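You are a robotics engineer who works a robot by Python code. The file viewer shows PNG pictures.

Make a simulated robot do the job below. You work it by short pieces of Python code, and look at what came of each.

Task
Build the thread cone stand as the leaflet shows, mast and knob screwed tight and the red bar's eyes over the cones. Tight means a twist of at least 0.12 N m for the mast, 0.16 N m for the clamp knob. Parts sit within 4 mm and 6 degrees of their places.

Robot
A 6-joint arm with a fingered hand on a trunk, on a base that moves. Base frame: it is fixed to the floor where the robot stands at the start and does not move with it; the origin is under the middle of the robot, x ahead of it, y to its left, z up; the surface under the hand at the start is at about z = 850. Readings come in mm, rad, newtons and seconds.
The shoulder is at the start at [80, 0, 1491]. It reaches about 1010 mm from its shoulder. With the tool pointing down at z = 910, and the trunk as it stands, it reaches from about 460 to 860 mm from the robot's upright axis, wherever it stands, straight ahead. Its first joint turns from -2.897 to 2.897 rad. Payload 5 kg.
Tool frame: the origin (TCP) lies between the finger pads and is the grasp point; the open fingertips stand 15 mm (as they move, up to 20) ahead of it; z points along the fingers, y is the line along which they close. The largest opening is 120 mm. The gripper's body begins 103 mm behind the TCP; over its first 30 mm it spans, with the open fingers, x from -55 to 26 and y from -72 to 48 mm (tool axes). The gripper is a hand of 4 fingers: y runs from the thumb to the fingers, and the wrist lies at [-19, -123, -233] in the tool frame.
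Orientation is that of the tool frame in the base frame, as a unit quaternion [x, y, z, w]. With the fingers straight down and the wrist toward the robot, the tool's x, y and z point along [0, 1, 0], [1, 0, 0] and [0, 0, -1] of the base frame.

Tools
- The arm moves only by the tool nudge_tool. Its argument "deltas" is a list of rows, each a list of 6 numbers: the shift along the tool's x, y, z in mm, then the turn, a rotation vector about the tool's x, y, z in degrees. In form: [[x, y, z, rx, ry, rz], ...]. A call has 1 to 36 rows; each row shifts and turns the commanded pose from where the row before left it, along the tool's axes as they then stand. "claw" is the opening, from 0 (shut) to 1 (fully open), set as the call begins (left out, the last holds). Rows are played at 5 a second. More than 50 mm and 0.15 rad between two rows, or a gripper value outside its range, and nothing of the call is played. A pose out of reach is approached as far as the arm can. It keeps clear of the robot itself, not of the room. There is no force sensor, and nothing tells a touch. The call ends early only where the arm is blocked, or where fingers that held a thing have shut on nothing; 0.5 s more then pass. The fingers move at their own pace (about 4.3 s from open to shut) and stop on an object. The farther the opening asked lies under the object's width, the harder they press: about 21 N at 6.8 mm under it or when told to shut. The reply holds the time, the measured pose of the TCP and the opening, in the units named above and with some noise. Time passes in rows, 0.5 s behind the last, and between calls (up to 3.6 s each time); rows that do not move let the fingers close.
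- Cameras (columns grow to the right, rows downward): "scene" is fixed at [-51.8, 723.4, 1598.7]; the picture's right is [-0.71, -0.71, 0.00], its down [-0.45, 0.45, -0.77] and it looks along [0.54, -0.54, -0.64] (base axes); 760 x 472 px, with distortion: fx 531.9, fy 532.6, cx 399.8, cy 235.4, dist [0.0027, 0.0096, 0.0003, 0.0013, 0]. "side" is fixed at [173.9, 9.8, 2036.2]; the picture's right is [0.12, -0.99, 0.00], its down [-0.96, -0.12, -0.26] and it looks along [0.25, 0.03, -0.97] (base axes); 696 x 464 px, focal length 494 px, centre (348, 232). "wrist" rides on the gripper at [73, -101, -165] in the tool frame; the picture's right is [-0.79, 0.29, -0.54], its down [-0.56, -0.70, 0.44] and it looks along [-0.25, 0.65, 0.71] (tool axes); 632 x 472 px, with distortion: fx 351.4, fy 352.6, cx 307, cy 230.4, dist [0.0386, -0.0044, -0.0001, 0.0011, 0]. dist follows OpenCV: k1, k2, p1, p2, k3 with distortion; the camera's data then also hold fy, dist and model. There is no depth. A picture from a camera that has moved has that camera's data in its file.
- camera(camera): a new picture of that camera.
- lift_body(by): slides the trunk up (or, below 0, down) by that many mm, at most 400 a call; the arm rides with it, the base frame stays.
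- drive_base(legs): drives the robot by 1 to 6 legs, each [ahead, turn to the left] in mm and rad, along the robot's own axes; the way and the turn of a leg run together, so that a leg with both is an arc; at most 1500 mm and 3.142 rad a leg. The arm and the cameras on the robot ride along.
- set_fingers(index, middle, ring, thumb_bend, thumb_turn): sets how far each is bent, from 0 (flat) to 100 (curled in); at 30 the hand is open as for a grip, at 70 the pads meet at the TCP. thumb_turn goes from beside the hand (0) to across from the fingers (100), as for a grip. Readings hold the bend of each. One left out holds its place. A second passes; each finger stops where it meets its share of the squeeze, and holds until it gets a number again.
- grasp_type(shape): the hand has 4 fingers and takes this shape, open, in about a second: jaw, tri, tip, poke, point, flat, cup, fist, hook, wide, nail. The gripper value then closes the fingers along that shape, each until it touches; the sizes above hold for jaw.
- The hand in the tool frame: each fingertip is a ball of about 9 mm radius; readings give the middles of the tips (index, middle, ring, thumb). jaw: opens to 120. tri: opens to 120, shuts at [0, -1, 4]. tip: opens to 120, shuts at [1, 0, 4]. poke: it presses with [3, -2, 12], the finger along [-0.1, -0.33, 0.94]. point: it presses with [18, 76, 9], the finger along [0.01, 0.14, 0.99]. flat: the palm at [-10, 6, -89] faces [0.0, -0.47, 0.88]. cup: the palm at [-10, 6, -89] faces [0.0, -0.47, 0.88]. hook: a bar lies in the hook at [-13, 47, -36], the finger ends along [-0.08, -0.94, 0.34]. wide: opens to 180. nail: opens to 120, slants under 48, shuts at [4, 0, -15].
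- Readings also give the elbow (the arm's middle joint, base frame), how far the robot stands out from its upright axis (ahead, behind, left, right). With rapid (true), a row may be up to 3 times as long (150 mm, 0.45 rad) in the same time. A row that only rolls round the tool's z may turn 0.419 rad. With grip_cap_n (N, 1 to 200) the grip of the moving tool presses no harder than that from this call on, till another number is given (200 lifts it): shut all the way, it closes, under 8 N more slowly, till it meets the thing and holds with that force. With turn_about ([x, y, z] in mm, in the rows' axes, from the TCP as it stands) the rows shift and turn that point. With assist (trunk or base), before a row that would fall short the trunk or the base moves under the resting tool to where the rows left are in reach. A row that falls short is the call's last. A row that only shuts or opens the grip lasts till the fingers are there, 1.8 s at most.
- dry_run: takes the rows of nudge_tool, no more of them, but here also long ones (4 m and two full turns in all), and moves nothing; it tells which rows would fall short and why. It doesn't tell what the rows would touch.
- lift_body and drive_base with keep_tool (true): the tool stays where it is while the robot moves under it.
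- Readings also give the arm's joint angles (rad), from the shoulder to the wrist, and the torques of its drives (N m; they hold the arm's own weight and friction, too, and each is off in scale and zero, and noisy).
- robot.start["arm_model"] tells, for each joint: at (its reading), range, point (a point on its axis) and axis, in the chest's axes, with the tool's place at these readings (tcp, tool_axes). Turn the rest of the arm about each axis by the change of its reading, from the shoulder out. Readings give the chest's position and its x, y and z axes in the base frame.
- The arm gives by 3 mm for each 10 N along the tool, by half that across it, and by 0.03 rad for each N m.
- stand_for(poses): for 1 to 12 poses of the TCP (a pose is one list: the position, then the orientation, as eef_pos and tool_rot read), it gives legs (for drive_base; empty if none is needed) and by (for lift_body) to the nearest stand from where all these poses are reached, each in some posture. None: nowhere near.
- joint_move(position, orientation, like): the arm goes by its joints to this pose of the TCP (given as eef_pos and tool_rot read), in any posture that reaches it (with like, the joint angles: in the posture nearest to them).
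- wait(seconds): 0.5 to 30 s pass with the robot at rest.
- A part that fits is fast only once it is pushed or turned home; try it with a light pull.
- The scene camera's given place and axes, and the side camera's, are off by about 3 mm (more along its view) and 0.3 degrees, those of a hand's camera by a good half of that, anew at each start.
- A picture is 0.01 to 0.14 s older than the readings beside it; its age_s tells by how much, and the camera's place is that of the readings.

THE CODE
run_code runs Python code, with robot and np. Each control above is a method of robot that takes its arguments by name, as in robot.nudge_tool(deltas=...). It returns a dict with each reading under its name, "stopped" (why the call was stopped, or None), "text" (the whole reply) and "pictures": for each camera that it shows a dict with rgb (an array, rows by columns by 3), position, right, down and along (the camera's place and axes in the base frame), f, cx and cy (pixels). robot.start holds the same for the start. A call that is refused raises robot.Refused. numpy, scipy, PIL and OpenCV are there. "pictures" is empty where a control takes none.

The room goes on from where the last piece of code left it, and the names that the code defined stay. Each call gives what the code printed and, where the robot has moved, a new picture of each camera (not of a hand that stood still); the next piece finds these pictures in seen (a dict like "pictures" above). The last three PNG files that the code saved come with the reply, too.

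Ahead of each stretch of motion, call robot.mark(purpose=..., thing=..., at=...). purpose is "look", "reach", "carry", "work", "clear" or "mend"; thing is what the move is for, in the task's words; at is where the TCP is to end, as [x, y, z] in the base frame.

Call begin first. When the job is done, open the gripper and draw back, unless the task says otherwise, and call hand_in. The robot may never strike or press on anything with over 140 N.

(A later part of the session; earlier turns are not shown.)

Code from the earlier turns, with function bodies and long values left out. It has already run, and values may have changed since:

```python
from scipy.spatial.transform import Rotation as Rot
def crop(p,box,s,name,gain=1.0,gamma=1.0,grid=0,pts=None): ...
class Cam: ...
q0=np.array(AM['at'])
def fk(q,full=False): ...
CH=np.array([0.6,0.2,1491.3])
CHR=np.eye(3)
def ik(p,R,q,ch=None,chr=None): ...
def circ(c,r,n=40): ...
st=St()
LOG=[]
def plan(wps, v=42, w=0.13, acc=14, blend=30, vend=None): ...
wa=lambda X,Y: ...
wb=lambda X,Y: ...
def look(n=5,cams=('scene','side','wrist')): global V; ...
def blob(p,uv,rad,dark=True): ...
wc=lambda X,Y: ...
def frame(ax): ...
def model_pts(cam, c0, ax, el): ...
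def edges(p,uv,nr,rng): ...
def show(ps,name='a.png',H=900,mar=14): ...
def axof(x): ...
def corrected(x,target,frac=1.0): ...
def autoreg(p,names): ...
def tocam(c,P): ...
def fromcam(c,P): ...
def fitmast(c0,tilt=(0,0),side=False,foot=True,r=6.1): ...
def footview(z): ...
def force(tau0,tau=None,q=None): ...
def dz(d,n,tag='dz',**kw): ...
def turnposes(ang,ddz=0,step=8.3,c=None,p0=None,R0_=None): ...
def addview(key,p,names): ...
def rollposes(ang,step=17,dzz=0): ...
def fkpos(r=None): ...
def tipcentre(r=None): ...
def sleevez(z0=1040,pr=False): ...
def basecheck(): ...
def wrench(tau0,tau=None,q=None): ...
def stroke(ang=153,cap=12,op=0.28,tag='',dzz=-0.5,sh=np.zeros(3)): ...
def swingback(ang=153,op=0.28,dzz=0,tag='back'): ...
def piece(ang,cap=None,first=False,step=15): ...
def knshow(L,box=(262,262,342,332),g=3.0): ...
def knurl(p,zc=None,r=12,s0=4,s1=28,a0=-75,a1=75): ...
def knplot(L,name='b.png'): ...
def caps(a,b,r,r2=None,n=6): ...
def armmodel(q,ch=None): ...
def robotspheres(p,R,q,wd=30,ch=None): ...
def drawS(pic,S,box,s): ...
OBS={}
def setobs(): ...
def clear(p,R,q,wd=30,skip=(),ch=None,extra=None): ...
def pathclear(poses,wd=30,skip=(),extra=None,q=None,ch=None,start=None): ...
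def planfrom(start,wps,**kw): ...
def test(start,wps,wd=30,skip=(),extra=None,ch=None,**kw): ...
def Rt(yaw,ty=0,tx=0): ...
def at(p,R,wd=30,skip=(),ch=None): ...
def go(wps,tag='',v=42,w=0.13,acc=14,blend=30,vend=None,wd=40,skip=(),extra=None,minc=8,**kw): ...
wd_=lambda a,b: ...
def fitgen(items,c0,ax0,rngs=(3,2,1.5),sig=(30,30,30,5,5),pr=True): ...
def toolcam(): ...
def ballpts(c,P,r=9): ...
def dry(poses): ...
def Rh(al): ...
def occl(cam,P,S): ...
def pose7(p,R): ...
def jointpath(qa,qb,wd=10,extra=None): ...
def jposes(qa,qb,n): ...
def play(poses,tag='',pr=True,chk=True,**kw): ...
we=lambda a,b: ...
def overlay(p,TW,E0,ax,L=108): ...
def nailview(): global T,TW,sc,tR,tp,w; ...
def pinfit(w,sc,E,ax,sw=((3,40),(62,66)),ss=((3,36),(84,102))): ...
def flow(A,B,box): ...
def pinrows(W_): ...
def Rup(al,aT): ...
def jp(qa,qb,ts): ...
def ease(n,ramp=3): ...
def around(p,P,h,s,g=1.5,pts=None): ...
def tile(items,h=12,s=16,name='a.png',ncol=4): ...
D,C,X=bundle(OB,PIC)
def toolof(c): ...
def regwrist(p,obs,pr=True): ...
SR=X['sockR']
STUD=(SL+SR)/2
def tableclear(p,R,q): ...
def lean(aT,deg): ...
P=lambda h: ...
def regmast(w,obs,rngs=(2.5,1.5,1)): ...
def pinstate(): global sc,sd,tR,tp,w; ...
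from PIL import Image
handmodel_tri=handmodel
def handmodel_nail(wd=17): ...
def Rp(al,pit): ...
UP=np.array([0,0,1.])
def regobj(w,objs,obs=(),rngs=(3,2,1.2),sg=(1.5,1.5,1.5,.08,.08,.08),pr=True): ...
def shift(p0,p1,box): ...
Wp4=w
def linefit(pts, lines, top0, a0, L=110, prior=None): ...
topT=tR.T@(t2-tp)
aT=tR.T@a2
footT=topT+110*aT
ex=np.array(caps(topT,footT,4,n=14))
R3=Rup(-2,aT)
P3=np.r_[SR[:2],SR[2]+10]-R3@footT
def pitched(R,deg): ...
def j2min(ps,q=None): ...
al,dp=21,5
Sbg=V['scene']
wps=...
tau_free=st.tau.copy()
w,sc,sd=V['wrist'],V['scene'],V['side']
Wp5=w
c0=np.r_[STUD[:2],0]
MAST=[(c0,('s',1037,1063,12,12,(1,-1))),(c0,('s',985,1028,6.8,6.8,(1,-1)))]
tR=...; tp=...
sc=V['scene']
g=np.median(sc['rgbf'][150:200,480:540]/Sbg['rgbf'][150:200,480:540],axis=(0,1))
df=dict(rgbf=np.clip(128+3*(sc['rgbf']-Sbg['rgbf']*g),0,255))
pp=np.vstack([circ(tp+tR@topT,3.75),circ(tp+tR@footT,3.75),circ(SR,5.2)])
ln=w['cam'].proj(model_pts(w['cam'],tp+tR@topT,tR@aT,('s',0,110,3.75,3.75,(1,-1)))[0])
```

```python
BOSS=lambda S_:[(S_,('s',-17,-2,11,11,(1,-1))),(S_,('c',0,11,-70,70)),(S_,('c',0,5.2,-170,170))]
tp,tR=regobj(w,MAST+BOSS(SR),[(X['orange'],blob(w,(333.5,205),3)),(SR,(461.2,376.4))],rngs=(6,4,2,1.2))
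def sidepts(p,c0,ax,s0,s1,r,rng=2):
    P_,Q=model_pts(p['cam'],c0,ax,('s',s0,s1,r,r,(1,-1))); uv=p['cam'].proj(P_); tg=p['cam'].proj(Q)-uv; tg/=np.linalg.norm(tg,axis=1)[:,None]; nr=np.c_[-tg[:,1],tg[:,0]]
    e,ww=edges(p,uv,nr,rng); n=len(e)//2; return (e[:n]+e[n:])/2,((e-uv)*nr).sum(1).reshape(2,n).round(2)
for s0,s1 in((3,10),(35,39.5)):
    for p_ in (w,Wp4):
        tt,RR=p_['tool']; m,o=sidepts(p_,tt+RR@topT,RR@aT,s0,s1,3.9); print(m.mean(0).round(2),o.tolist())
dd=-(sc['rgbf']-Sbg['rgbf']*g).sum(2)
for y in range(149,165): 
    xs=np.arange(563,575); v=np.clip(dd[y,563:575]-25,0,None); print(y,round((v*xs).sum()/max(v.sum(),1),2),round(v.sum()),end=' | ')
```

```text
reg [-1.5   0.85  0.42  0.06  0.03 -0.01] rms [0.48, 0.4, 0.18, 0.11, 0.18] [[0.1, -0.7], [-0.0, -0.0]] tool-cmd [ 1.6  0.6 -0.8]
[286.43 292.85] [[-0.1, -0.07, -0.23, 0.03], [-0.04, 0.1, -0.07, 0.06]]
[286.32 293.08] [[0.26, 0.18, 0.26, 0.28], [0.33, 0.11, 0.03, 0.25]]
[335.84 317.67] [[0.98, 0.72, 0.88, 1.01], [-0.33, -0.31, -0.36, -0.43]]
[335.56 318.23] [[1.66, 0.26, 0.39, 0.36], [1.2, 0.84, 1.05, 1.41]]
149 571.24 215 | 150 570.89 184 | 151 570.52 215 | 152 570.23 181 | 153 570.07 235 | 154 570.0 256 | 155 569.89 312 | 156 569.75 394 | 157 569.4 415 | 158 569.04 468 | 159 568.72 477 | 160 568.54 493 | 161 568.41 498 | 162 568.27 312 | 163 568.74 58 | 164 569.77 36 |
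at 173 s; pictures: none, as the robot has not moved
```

```python
gT=topT+18*aT; a_old=aT.copy()
for sa in(0.015,0.1):
    t2,a2=linefit([(sc['cam'],(577.1,122.5),0,np.array([.3,.5])),(w['cam'],(275.65,287.3),0,.7)],[(sc['cam'],(570.7,150),.4),(sc['cam'],(569.7,155),.4),(sc['cam'],(568.45,160),.35),(w['cam'],(286.43,292.85),.2),(w['cam'],(335.84,317.67),.3)],tp+tR@topT,np.zeros(3),prior=lambda t,a:np.r_[(tR.T@(t+18*a-tp)-gT)/0.6,(tR.T@a-a_old)[1:]/sa])
    print('top',(t2-SR).round(1),'foot',(t2+107*a2-SR).round(1),tR.T@a2, sc['cam'].proj(t2+107*a2))
```

```text
res [ 0.  -0.2 -0.1  0.3 -0.2 -0.6 -0.5 -0.1  0.5  0.1 -0.3 -0.4 -0.5 -0.6] sd [0.489 0.33  0.315 0.009 0.009]
top [  1.5   0.6 120.2] foot [ 0.5  2.  13.2] [-0.9863632   0.02656439 -0.16242529] [567.726137   162.38778477]
res [-0.2 -0.3 -0.   0.2  0.1 -0.3  0.   0.1  0.1 -0.  -0.2 -0.2 -0.2 -0.2] sd [0.565 0.397 0.319 0.013 0.013]
top [  1.9   0.3 120.1] foot [-0.4  2.9 13.2] [-0.98457558  0.01574576 -0.17424981] [567.84374738 162.68126741]
at 173 s; pictures: none, as the robot has not moved
```

```python
t2,a2=linefit([(sc['cam'],(577.1,122.5),0,np.array([.3,.5])),(w['cam'],(275.65,287.3),0,.7)],[(sc['cam'],(570.7,150),.4),(sc['cam'],(569.7,155),.4),(sc['cam'],(568.45,160),.35),(w['cam'],(286.43,292.85),.2),(w['cam'],(335.84,317.67),.3)],tp+tR@topT,np.zeros(3),prior=lambda t,a:np.r_[(tR.T@(t+18*a-tp)-gT)/0.6,(tR.T@a-a_old)[1:]/0.012])
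topT=tR.T@(t2-tp); aT=tR.T@a2; footT=topT+107*aT
d=SR+[0,0,2.5]-(tp+tR@footT); print(d)
p0=st.p.copy(); play([(p0+d*[.6,.6,.35],st.R),(p0+d*[1,1,.75],st.R),(p0+d,st.R)],'lower'); print(force(tau_free))
def pinstate2():
    global w,sc,sd,tp,tR
    look(16,('scene','wrist')); w,sc=V['wrist'],V['scene']
    vis=w['cam'].proj(SR)[0]>452
    tp,tR=regobj(w,MAST+([(SR,('s',-17,-6,11,11,(1,-1)))] if st.p[2]>965 else []),[(X['orange'],blob(w,w['cam'].proj(X['orange'])+[1,0],3))],rngs=(6,4,2,1.2))
    print('foot',(tp+tR@footT-SR).round(1),[sidepts(w,tp+tR@topT,tR@aT,s0,s1,3.9)[1].mean(1).round(2).tolist() for s0,s1 in((3,10),(35,39.5))])
    pp=np.vstack([circ(tp+tR@topT,3.75),circ(tp+tR@footT,3.75),circ(SR,5.2)])
    ln=w['cam'].proj(model_pts(w['cam'],tp+tR@topT,tR@aT,('s',0,107,3.75,3.75,(1,-1)))[0])
    Image.fromarray(np.hstack([crop(sc,(556,145,582,175),20,None,1.8,.8,5,sc['cam'].proj(pp)),crop(w,(265,265,355,340),8,None,1.5,.8,10,ln),crop(w,(420,340,500,415),8,None,2.5,.8,10,np.vstack(w['ov']+[ln]))])).save('a.png')
pinstate2()
```

```text
res [ 0.1 -0.2 -0.1  0.3 -0.2 -0.7 -0.5 -0.2  0.6  0.1 -0.3 -0.4 -0.5 -0.6] sd [0.473 0.316 0.315 0.008 0.008]
[ -0.69788323  -1.80002178 -10.71994716]
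lower t 174.0 stop: None | cmd [ 448.8 -360.2  972.4] yaw -91.8 err [-2.3 -0.  -0.7] rot [ 0.22  0.09 -0.34] w 0.0 ch 1561.1
    tips [[5.2, 6.4, -14.6], [-10.4, -3.3, -68.1], [-33.0, -6.8, -76.0], [3.2, -13.8, -15.9]] bend [75.0, 100.0, 100.0, 49.0, 100.0] tau [0.49, 7.12, -0.11, 9.25, 0.69, 1.59, -0.12]
[ 0.5 -0.3 -0.2]
tool by cam [ 445.5 -360.4  972.8] err [-3.3 -0.2  0.3] [ 0.21 -0.11 -0.3 ]
reg [-0.61  1.25  1.21  0.05  0.04 -0.  ] rms [0.43, 0.44, 0.17] [[0.2, -0.5]] tool-cmd [ 0.4 -0.6  0.1]
foot [-1.  -1.2  3.4] [[-0.2, 0.93], [0.67, -0.22]]
at 174 s; pictures: scene, wrist, side, a.png
```

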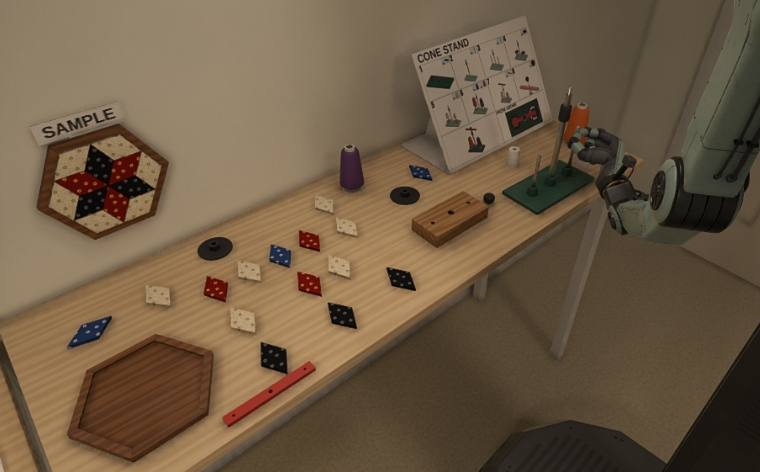

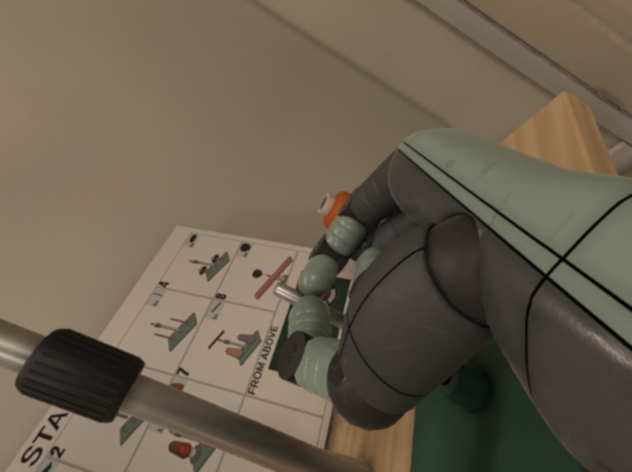

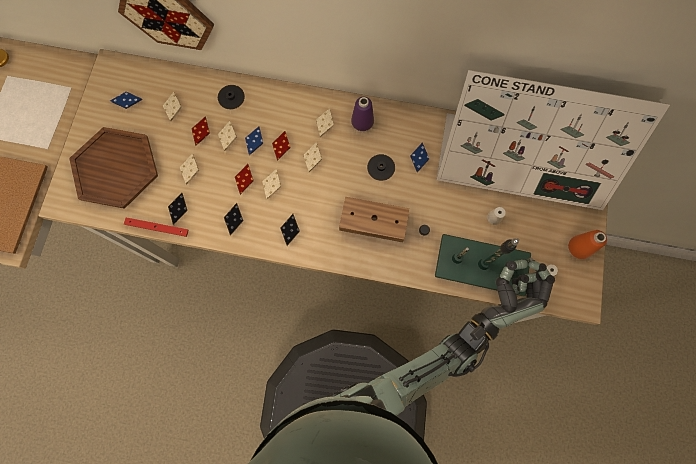

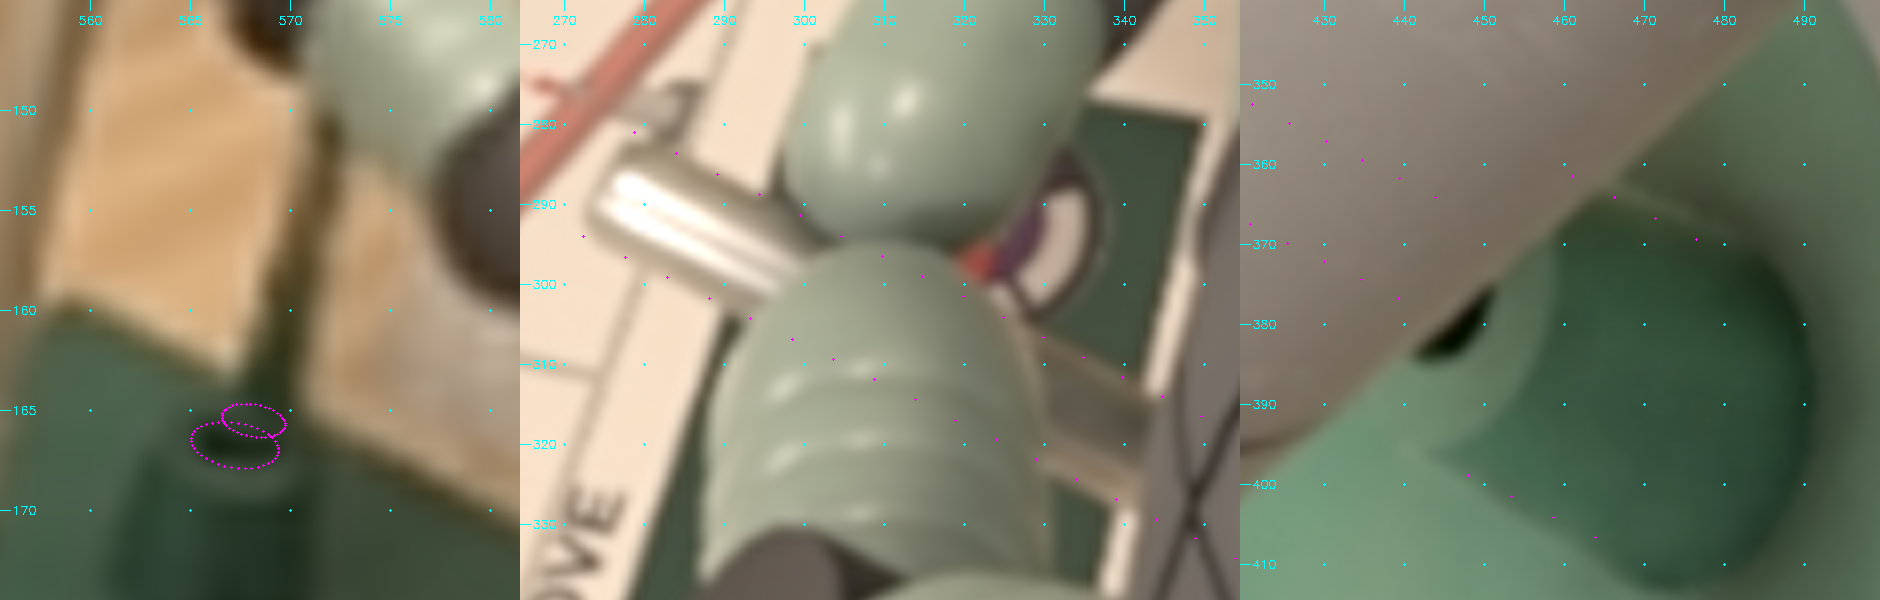

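```python
Wp6=w; tau_free=st.tau.copy()
p0=st.p.copy(); play([(p0+[1.1,1.0,z],st.R) for z in(-1,-3,-5.5,-8)],'in'); print(force(tau_free))
pinstate2()
```

```text
in t 175.2 stop: None | cmd [ 449.9 -359.2  964.4] yaw -91.8 err [-3.2 -0.7 -0.5] rot [ 0.22  0.09 -0.34] w 0.0 ch 1561.0
    tips [[5.2, 6.4, -14.6], [-10.4, -3.3, -68.1], [-33.0, -6.8, -76.0], [3.2, -13.8, -15.9]] bend [75.0, 100.0, 100.0, 49.0, 100.0] tau [-0.03, 8.02, -0.08, 9.23, 0.7, 1.51, -0.1]
[-1.7  0.7  0.1]
tool by cam [ 447.1 -359.2  964.1] err [-2.8 -0.  -0.3] [ 0.25 -0.01 -0.24]
reg [-0.4   0.54  1.73  0.03  0.02 -0.  ] rms [0.26, 0.43] [[0.1, -0.2]] tool-cmd [ 0.7 -1.2 -0.5]
foot [ 0.3 -0.8 -5.1] [[0.08, -0.13], [0.55, -0.01]]
at 175 s; pictures: scene, wrist, side, a.png
```

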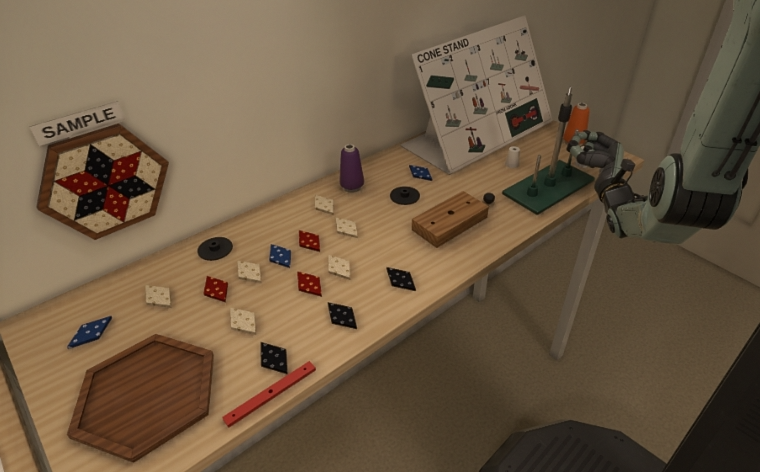

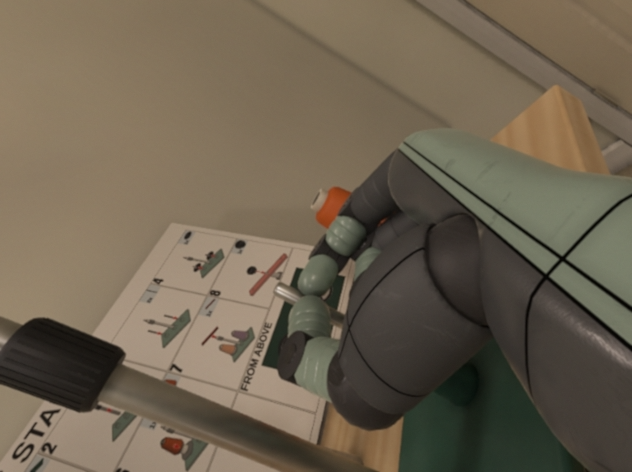

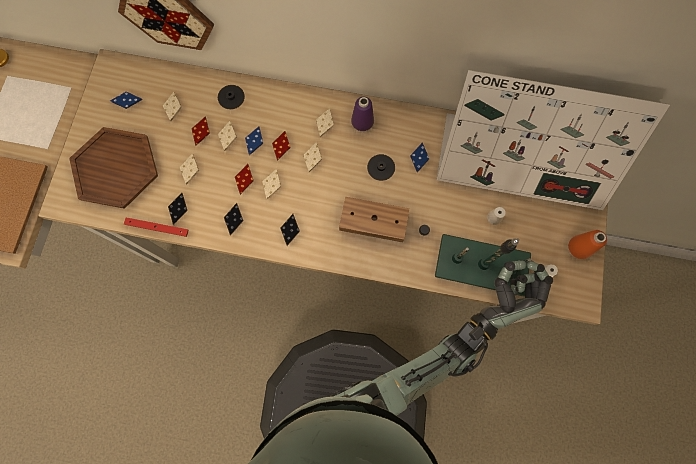

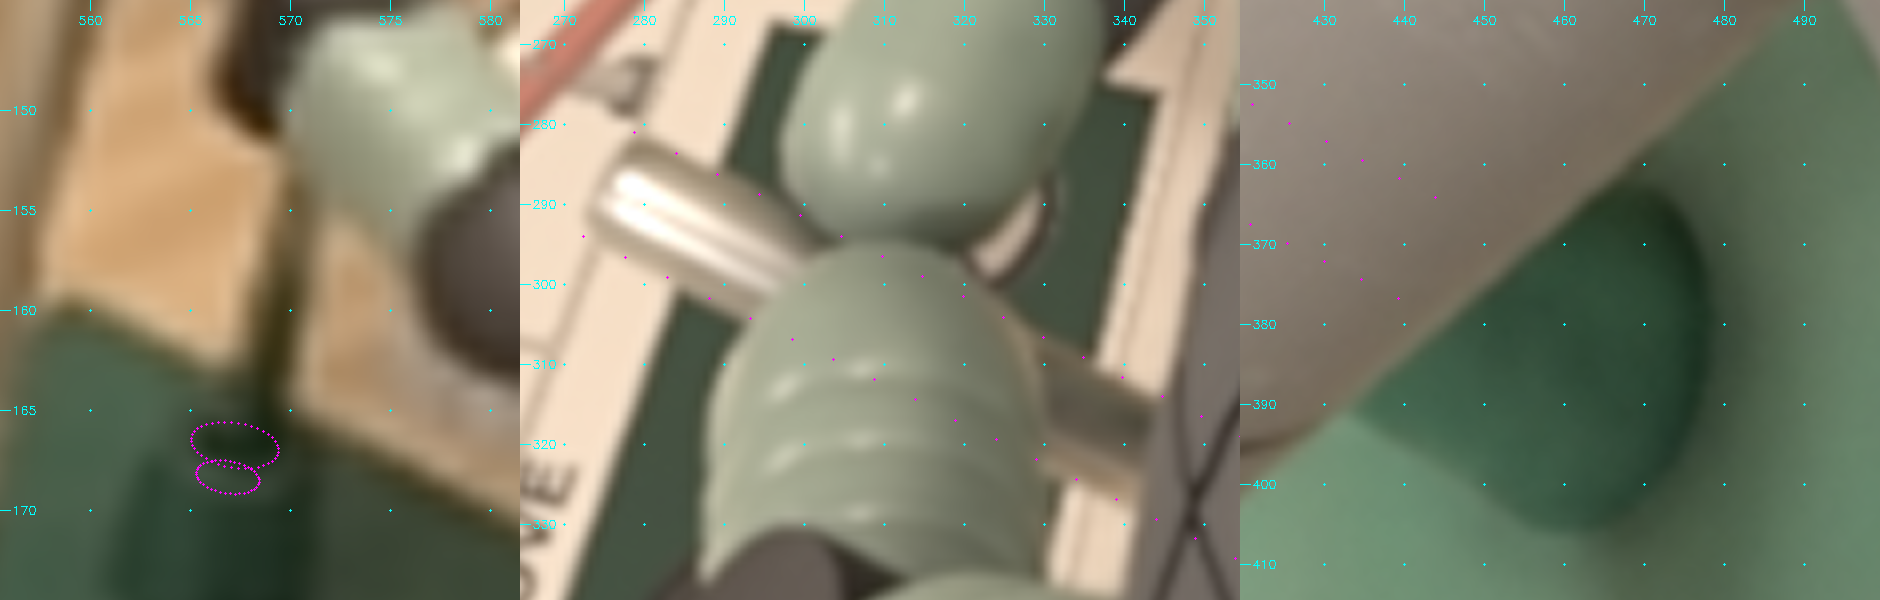

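```python
print(tp+tR@topT-SR); p0=st.p.copy(); d=np.array([-0.9,1.6,-19]); print(tableclear(p0+d,st.R,ik(p0+d,st.R,st.q)[0]),{k:round(v) for k,v in clear(p0+d,st.R,st.q,17).items() if v<60})
play([(p0+d*t,st.R) for t in(.15,.4,.65,.87,1)],'in'); print(force(tau_free))
look(12); w,sc,sd=V['wrist'],V['scene'],V['side']; Wp7=w; Sc7=sc
Image.fromarray(np.hstack([crop(sc,(556,125,592,175),12,None,1.8,.8,5),crop(w,(265,265,355,340),8,None,1.5,.8,10,ln)])).save('a.png')
```

```text
[  1.02700074  -1.93916956 101.85293142]
(27, [-35.0, -5.0, -116.0], 26) {'mast': 11, 'holdB': 33}
in t 176.5 stop: None | cmd [ 449.  -357.6  945.4] yaw -91.8 err [-1.5 -0.1  0.3] rot [ 0.22  0.   -0.34] w 0.0 ch 1561.1
    tips [[5.2, 6.4, -14.6], [-10.4, -3.3, -68.1], [-33.0, -6.8, -76.0], [3.2, -13.8, -15.9]] bend [75.0, 100.0, 100.0, 49.0, 100.0] tau [0.2, 7.1, -0.2, 7.17, 0.12, 1.0, -0.18]
[-1.9  0.3  2.8]
tool by cam [ 445.6 -358.6  945.2] err [-3.4 -1.1 -0.3] [ 0.12 -0.22 -0.29]
at 176 s; pictures: scene, wrist, side, a.png
```

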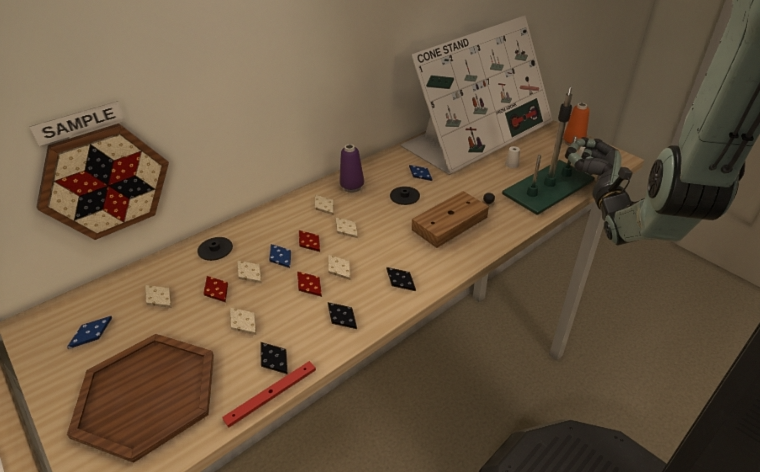

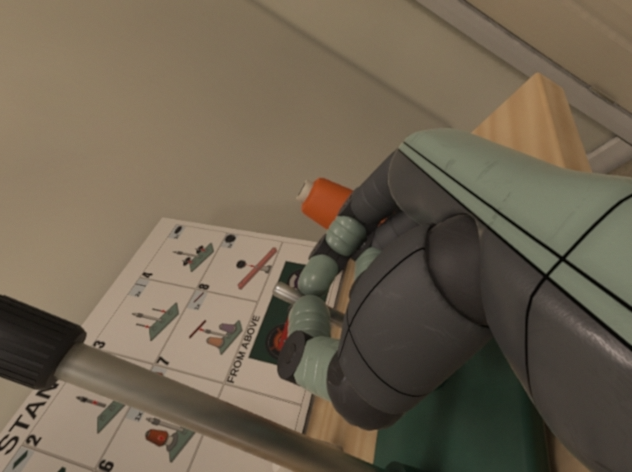

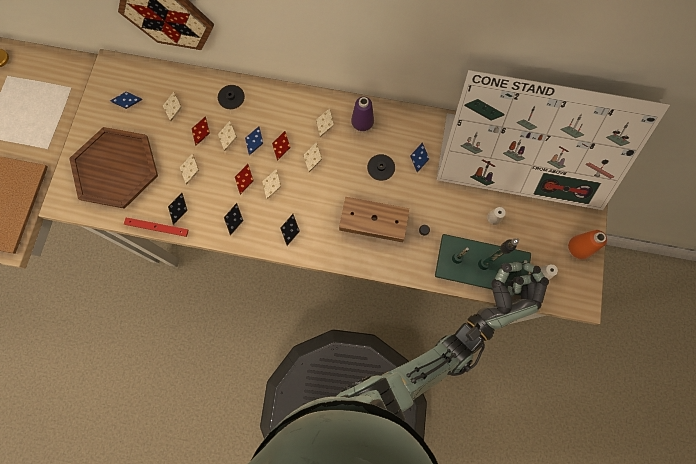

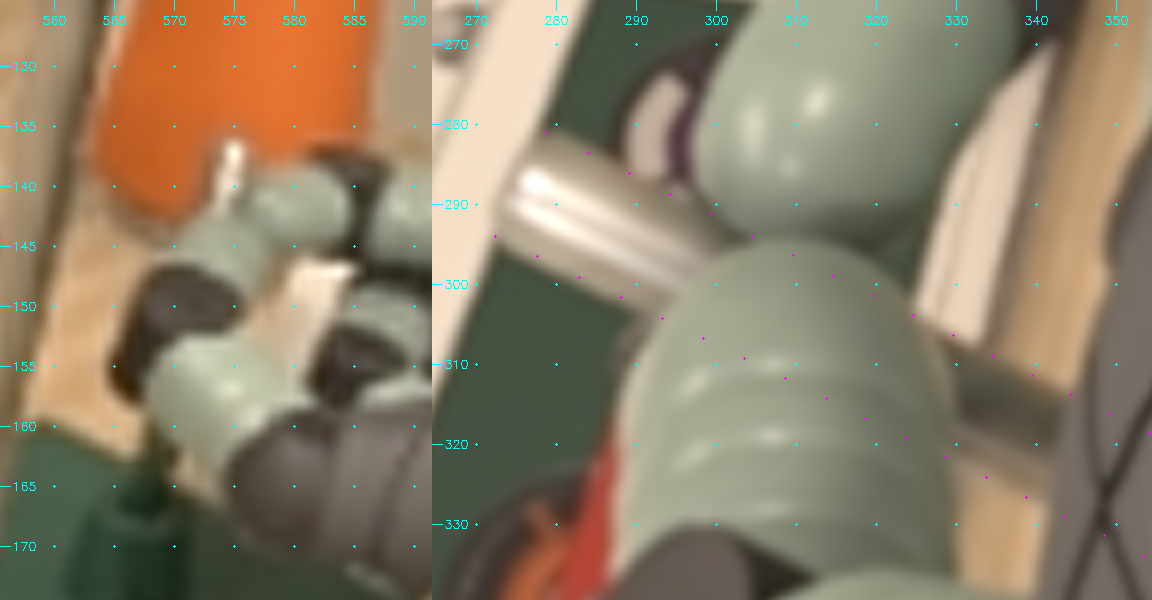

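```python
robot.mark(purpose='work',thing='second pin, pushed home in the right socket',at=(st.p+[0,0,-2]).round().tolist())
dz(-2.2,2); print(force(tau_free))
look(12); w,sc,sd=V['wrist'],V['scene'],V['side']
print(shift(Sc7,sc,(571,133,579,140)))
Image.fromarray(np.hstack([crop(sc,(556,125,592,175),12,None,1.8,.8,5,sc['cam'].proj(circ(SR+[0,0,82.7],3.75))),crop(w,(265,265,355,340),8,None,1.5,.8,10,ln)])).save('a.png')
for h in(20,21,22,23):
    P_,Q=model_pts(Wp5['cam'],SR,UP,('c',-h,11,-60,60)); uv=Wp5['cam'].proj(P_); tg=Wp5['cam'].proj(Q)-uv; tg/=np.linalg.norm(tg,axis=1)[:,None]; nr=np.c_[-tg[:,1],tg[:,0]]; e,ww=edges(Wp5,uv,nr,3); print(h,np.median(((e-uv)*nr).sum(1)).round(2))
```

```text
dz t 177.1 stop: None | cmd [ 449.  -357.6  943.2] yaw -91.8 err [-1.6 -0.9 -0.6] rot [ 0.29 -0.   -0.25] w 0.0 ch 1561.1
    tips [[5.2, 6.4, -14.6], [-10.4, -3.3, -68.1], [-33.0, -6.8, -76.0], [3.2, -13.8, -15.9]] bend [75.0, 100.0, 100.0, 49.0, 100.0] tau [0.49, 7.33, 0.0, 6.69, 0.32, 1.01, -0.27]
[-1.5  0.7  2.8]
tool by cam [ 444.4 -359.2  943.3] err [-4.6 -1.7  0.1] [ 0.19 -0.   -0.24]
[-0.12 -0.03]
20 2.68
21 2.12
22 0.9
23 -0.47
at 177 s; pictures: scene, wrist, side, a.png
```

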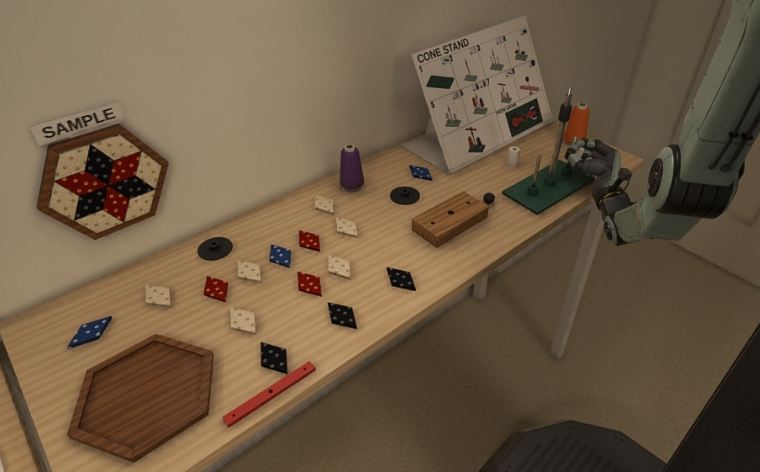

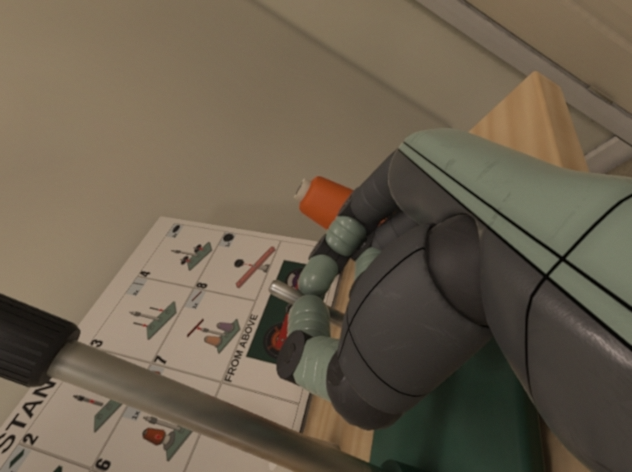

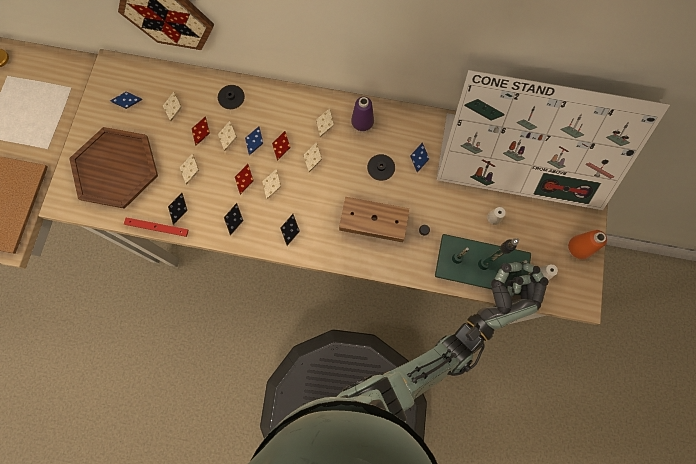

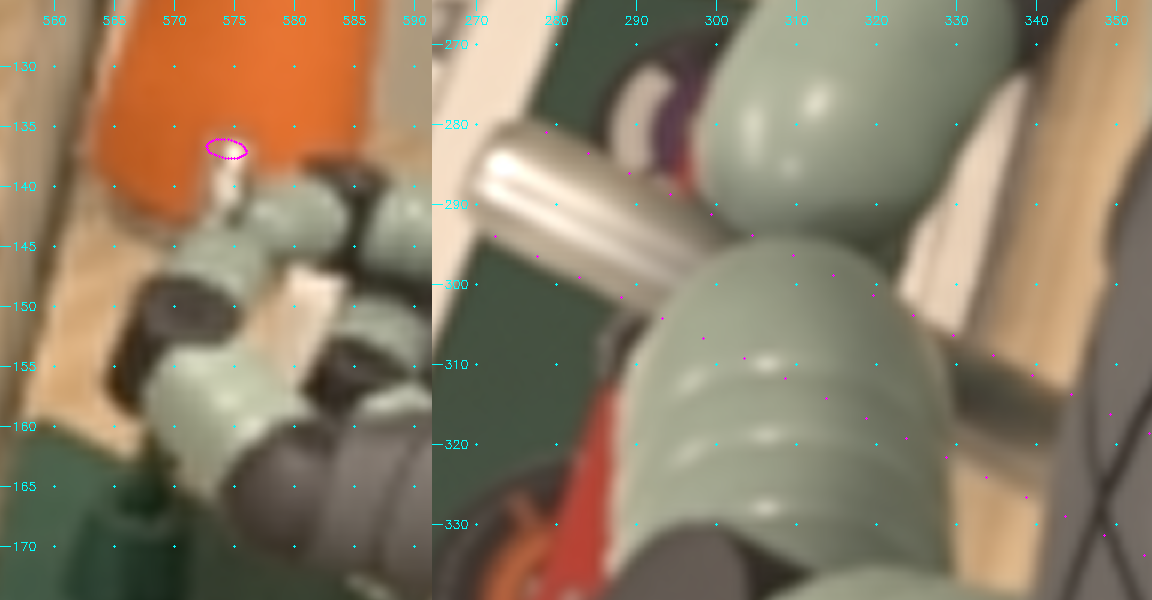

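```python
OBS['pin2']=[(SR[0],SR[1],855,966,4),(SR[0],SR[1],855,883,13)]
for l in LOG:
    if l['r']['shape']=='tri' and l['r']['clock']<75: print(l['tag'],l['r']['gripper_width'],l['r']['fingertips'])
def jspline(qs,v=42,w=0.13,acc=0.3,dec=0.3,bl=0.45):
    qs=[np.array(q,float) for q in qs]; pts=[qs[0]]
    for i in range(1,len(qs)-1):
        a,b,c=qs[i-1],qs[i],qs[i+1]; la,lc=np.linalg.norm(b-a),np.linalg.norm(c-b); d=min(la,lc)*bl; s=b+(a-b)/la*d; e=b+(c-b)/lc*d
        pts+=[(1-t)**2*s+2*t*(1-t)*b+t*t*e for t in np.linspace(0,1,8)]
    pts.append(qs[-1]); Q=[pts[0]]
    for a,b in zip(pts[:-1],pts[1:]):
        n=max(1,int(np.abs(b-a).max()/0.02)); Q+=[a+(b-a)*(k+1)/n for k in range(n)]
    Q=np.array(Q); F=[fk(q) for q in Q]
    L=np.r_[0,np.cumsum([max(np.linalg.norm(b[0]-a[0])/v,Rot.from_matrix(b[1]@a[1].T).magnitude()/w,np.abs(qb-qa).max()/0.2)+1e-9 for a,b,qa,qb in zip(F[:-1],F[1:],Q[:-1],Q[1:])])]
    n=1
    while True:
        i=np.arange(n); sp=np.minimum(1,np.minimum(acc*(i+0.7),dec*(n-i-0.3)))
        if sp.sum()>=L[-1]: break
        n+=1
    s=np.cumsum(sp)/sp.sum()*L[-1]; QQ=np.array([np.interp(s,L,Q[:,j]) for j in range(7)]).T
    return [(CHR@fk(q)[0]+CH,CHR@fk(q)[1]) for q in QQ],QQ,Q
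def qclear(Q,wd,skip=(),extra=None):
    res={}
    for q in Q:
        p,R=fk(q); p=CHR@p+CH
        for n,d in clear(p,R,q,wd,skip,extra=extra).items(): res[n]=min(res.get(n,1e9),d)
        res['table']=min(res.get('table',1e9),tableclear(p,R,q)[0])
    return {k:round(float(v)) for k,v in res.items() if v<80}
DA=X['discA']
for yw in(-30,-20,-10,0,10):
    q,e=ik(DA+[0,0,2],Rt(yw,2.5),q0); handmodel=handmodel_tri; print(yw,q.round(2),round(e,1),at(DA+[0,0,2],Rt(yw,2.5),45))
handmodel=handmodel_nail
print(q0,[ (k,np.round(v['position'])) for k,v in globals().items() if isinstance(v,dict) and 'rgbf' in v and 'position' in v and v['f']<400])
```

```text
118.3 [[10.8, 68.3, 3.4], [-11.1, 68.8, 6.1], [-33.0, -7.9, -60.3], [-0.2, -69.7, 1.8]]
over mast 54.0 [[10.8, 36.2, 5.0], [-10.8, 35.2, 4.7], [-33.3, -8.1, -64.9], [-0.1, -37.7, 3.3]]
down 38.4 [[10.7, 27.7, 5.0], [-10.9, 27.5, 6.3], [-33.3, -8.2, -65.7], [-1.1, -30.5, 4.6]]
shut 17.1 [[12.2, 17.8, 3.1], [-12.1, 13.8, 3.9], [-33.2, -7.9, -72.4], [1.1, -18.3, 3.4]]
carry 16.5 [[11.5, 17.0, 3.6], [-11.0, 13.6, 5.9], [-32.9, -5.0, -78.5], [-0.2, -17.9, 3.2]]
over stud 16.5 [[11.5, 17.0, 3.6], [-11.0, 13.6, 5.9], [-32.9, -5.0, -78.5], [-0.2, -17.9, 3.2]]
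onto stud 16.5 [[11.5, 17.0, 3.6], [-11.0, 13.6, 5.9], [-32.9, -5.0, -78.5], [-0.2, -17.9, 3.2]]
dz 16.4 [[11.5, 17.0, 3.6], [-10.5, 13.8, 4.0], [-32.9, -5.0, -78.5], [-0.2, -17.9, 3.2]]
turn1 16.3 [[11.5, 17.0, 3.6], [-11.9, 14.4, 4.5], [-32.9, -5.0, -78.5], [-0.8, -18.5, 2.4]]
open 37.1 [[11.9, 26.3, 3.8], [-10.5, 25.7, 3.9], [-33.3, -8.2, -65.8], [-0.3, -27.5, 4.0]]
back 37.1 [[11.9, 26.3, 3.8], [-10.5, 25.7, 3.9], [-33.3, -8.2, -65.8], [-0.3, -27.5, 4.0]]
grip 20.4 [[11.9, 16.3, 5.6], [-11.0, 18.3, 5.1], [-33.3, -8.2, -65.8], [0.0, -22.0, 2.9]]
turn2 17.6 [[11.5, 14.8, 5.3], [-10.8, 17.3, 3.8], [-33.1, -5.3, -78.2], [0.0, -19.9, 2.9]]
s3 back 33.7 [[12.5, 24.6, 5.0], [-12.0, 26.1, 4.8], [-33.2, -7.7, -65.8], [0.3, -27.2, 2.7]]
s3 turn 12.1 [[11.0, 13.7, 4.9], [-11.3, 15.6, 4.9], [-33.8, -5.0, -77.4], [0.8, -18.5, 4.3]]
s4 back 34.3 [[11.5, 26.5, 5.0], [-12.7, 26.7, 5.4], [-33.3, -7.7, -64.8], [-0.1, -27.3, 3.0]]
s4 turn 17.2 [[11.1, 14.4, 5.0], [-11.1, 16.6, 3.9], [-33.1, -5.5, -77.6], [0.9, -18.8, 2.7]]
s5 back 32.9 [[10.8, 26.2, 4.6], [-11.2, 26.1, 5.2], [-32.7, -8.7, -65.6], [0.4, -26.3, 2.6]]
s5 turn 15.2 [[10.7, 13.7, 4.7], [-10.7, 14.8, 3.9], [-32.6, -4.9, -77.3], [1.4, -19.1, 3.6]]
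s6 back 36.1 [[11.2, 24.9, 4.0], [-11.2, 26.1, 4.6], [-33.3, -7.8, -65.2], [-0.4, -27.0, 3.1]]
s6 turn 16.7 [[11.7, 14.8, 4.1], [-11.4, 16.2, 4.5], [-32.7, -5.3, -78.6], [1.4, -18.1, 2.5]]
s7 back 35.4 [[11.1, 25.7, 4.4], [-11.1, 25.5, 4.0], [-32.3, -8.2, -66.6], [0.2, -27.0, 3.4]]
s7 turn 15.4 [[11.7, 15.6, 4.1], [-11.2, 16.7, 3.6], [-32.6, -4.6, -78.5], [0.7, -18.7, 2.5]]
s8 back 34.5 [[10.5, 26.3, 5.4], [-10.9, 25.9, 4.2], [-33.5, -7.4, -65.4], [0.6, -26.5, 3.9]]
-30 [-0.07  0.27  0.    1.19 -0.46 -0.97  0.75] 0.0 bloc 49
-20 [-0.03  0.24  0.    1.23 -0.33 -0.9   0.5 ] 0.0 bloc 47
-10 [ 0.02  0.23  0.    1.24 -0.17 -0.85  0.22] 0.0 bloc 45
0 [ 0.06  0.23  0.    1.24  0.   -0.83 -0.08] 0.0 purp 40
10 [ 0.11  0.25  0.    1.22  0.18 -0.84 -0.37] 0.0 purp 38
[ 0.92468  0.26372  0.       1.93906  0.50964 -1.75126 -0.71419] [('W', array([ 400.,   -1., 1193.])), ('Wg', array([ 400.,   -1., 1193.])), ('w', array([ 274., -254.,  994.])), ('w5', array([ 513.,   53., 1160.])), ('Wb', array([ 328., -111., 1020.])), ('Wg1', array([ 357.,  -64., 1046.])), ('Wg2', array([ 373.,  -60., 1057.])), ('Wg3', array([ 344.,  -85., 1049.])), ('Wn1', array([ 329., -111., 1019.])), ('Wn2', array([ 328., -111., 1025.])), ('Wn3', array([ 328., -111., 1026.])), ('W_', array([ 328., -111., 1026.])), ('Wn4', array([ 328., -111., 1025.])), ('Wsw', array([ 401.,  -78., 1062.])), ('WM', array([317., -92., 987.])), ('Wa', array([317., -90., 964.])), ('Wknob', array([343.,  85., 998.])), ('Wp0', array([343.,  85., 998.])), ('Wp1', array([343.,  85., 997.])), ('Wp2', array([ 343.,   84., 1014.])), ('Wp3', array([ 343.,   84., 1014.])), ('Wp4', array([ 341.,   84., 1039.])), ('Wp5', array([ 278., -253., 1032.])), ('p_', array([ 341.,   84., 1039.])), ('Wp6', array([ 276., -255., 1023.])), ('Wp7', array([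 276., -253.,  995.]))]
at 177 s; pictures: none, as the robot has not moved
```

```python
ims=[]
for nm in('W','Wb','Wg1','Wg2','Wg3','Wn2','Wsw','WM'):
    p=globals()[nm]; p['cam']=Cam(p,D['wrist']); uv=p['cam'].proj(DA); print(nm,uv.round())
    if 10<uv[0]<620 and 10<uv[1]<460: ims.append(around(p,DA-[0,0,8],45,5,2))
ims+=[around(sc,DA-[0,0,8],18,12.5,2),around(sc,X['discB']-[0,0,8],25,9,2),around(sd,DA-[0,0,8],18,12.5,2),around(sd,X['discB']-[0,0,8],18,12.5,2)]
while len(ims)%4: ims.append(ims[0]*0)
Image.fromarray(np.vstack([np.hstack(ims[i:i+4]) for i in range(0,len(ims),4)])).save('a.png')
q1=ik(st.p+[-12,0,8],st.R,st.q)[0]
q2=ik(st.p+[-50,4,30],Rp(4,10),q1)[0]
qE=ik(DA+[-12,-4,50],Rt(-8,2.5),q0)[0]
for pm,Rm in(((400,-200,985),Rp(20,12)),((410,-170,985),Rp(15,14)),((405,-180,975),Rp(10,16))):
    q3=ik(pm,Rm,q2)[0]
    ps,QQ,Q=jspline([st.q,q1,q2,q3,qE]); print(len(ps),Q[:,1].min().round(2),qclear(Q[8:],17),dry(ps)[:80])
    print([p.round().tolist() for p,R in ps[::2]])
```

```text
W [309. 283.]
Wb [203. -57.]
Wg1 [192. -60.]
Wg2 [185. -33.]
Wg3 [259. -19.]
Wn2 [201. -51.]
Wsw [162. 726.]
WM [ 120. 1090.]
26 -0.24 {'mast': -17, 'purple': 63, 'holdA': 32, 'holdB': 44, 'block': 62, 'pin1': -9, 'pin2': -4, 'leaflet': -4, 'table': 39} every row is in reach
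fingertips at the last pose, as now bent (base frame): [[6
[[440.0, -357.0, 948.0], [410.0, -355.0, 969.0], [403.0, -276.0, 978.0], [419.0, -221.0, 980.0], [462.0, -258.0, 970.0], [508.0, -286.0, 959.0], [557.0, -294.0, 947.0], [601.0, -279.0, 934.0], [635.0, -241.0, 922.0], [656.0, -189.0, 914.0], [664.0, -129.0, 910.0], [663.0, -68.0, 912.0], [656.0, -29.0, 916.0]]
26 -0.29 {'mast': -15, 'purple': 63, 'holdA': 31, 'holdB': 44, 'block': 48, 'knob': 52, 'pin1': -18, 'pin2': 12, 'leaflet': 3, 'table': 39} every row is in reach
fingertips at the last pose, as now bent (base frame): [[6
[[440.0, -357.0, 948.0], [411.0, -352.0, 969.0], [415.0, -272.0, 975.0], [423.0, -191.0, 979.0], [471.0, -207.0, 960.0], [519.0, -224.0, 941.0], [564.0, -227.0, 924.0], [602.0, -214.0, 911.0], [631.0, -187.0, 902.0], [650.0, -150.0, 898.0], [660.0, -106.0, 900.0], [660.0, -59.0, 908.0], [656.0, -28.0, 915.0]]
26 -0.25 {'mast': -3, 'purple': 63, 'holdA': 34, 'holdB': 44, 'block': 39, 'knob': 35, 'pin1': -17, 'pin2': 12, 'leaflet': 2, 'table': 34} every row is in reach
fingertips at the last pose, as now bent (base frame): [[6
[[440.0, -357.0, 948.0], [411.0, -353.0, 969.0], [415.0, -274.0, 974.0], [427.0, -199.0, 967.0], [480.0, -207.0, 944.0], [530.0, -214.0, 925.0], [574.0, -209.0, 909.0], [610.0, -193.0, 897.0], [636.0, -166.0, 890.0], [653.0, -133.0, 890.0], [661.0, -94.0, 895.0], [660.0, -54.0, 905.0], [656.0, -27.0, 915.0]]
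at 177 s; pictures: scene, wrist, side, a.png
```

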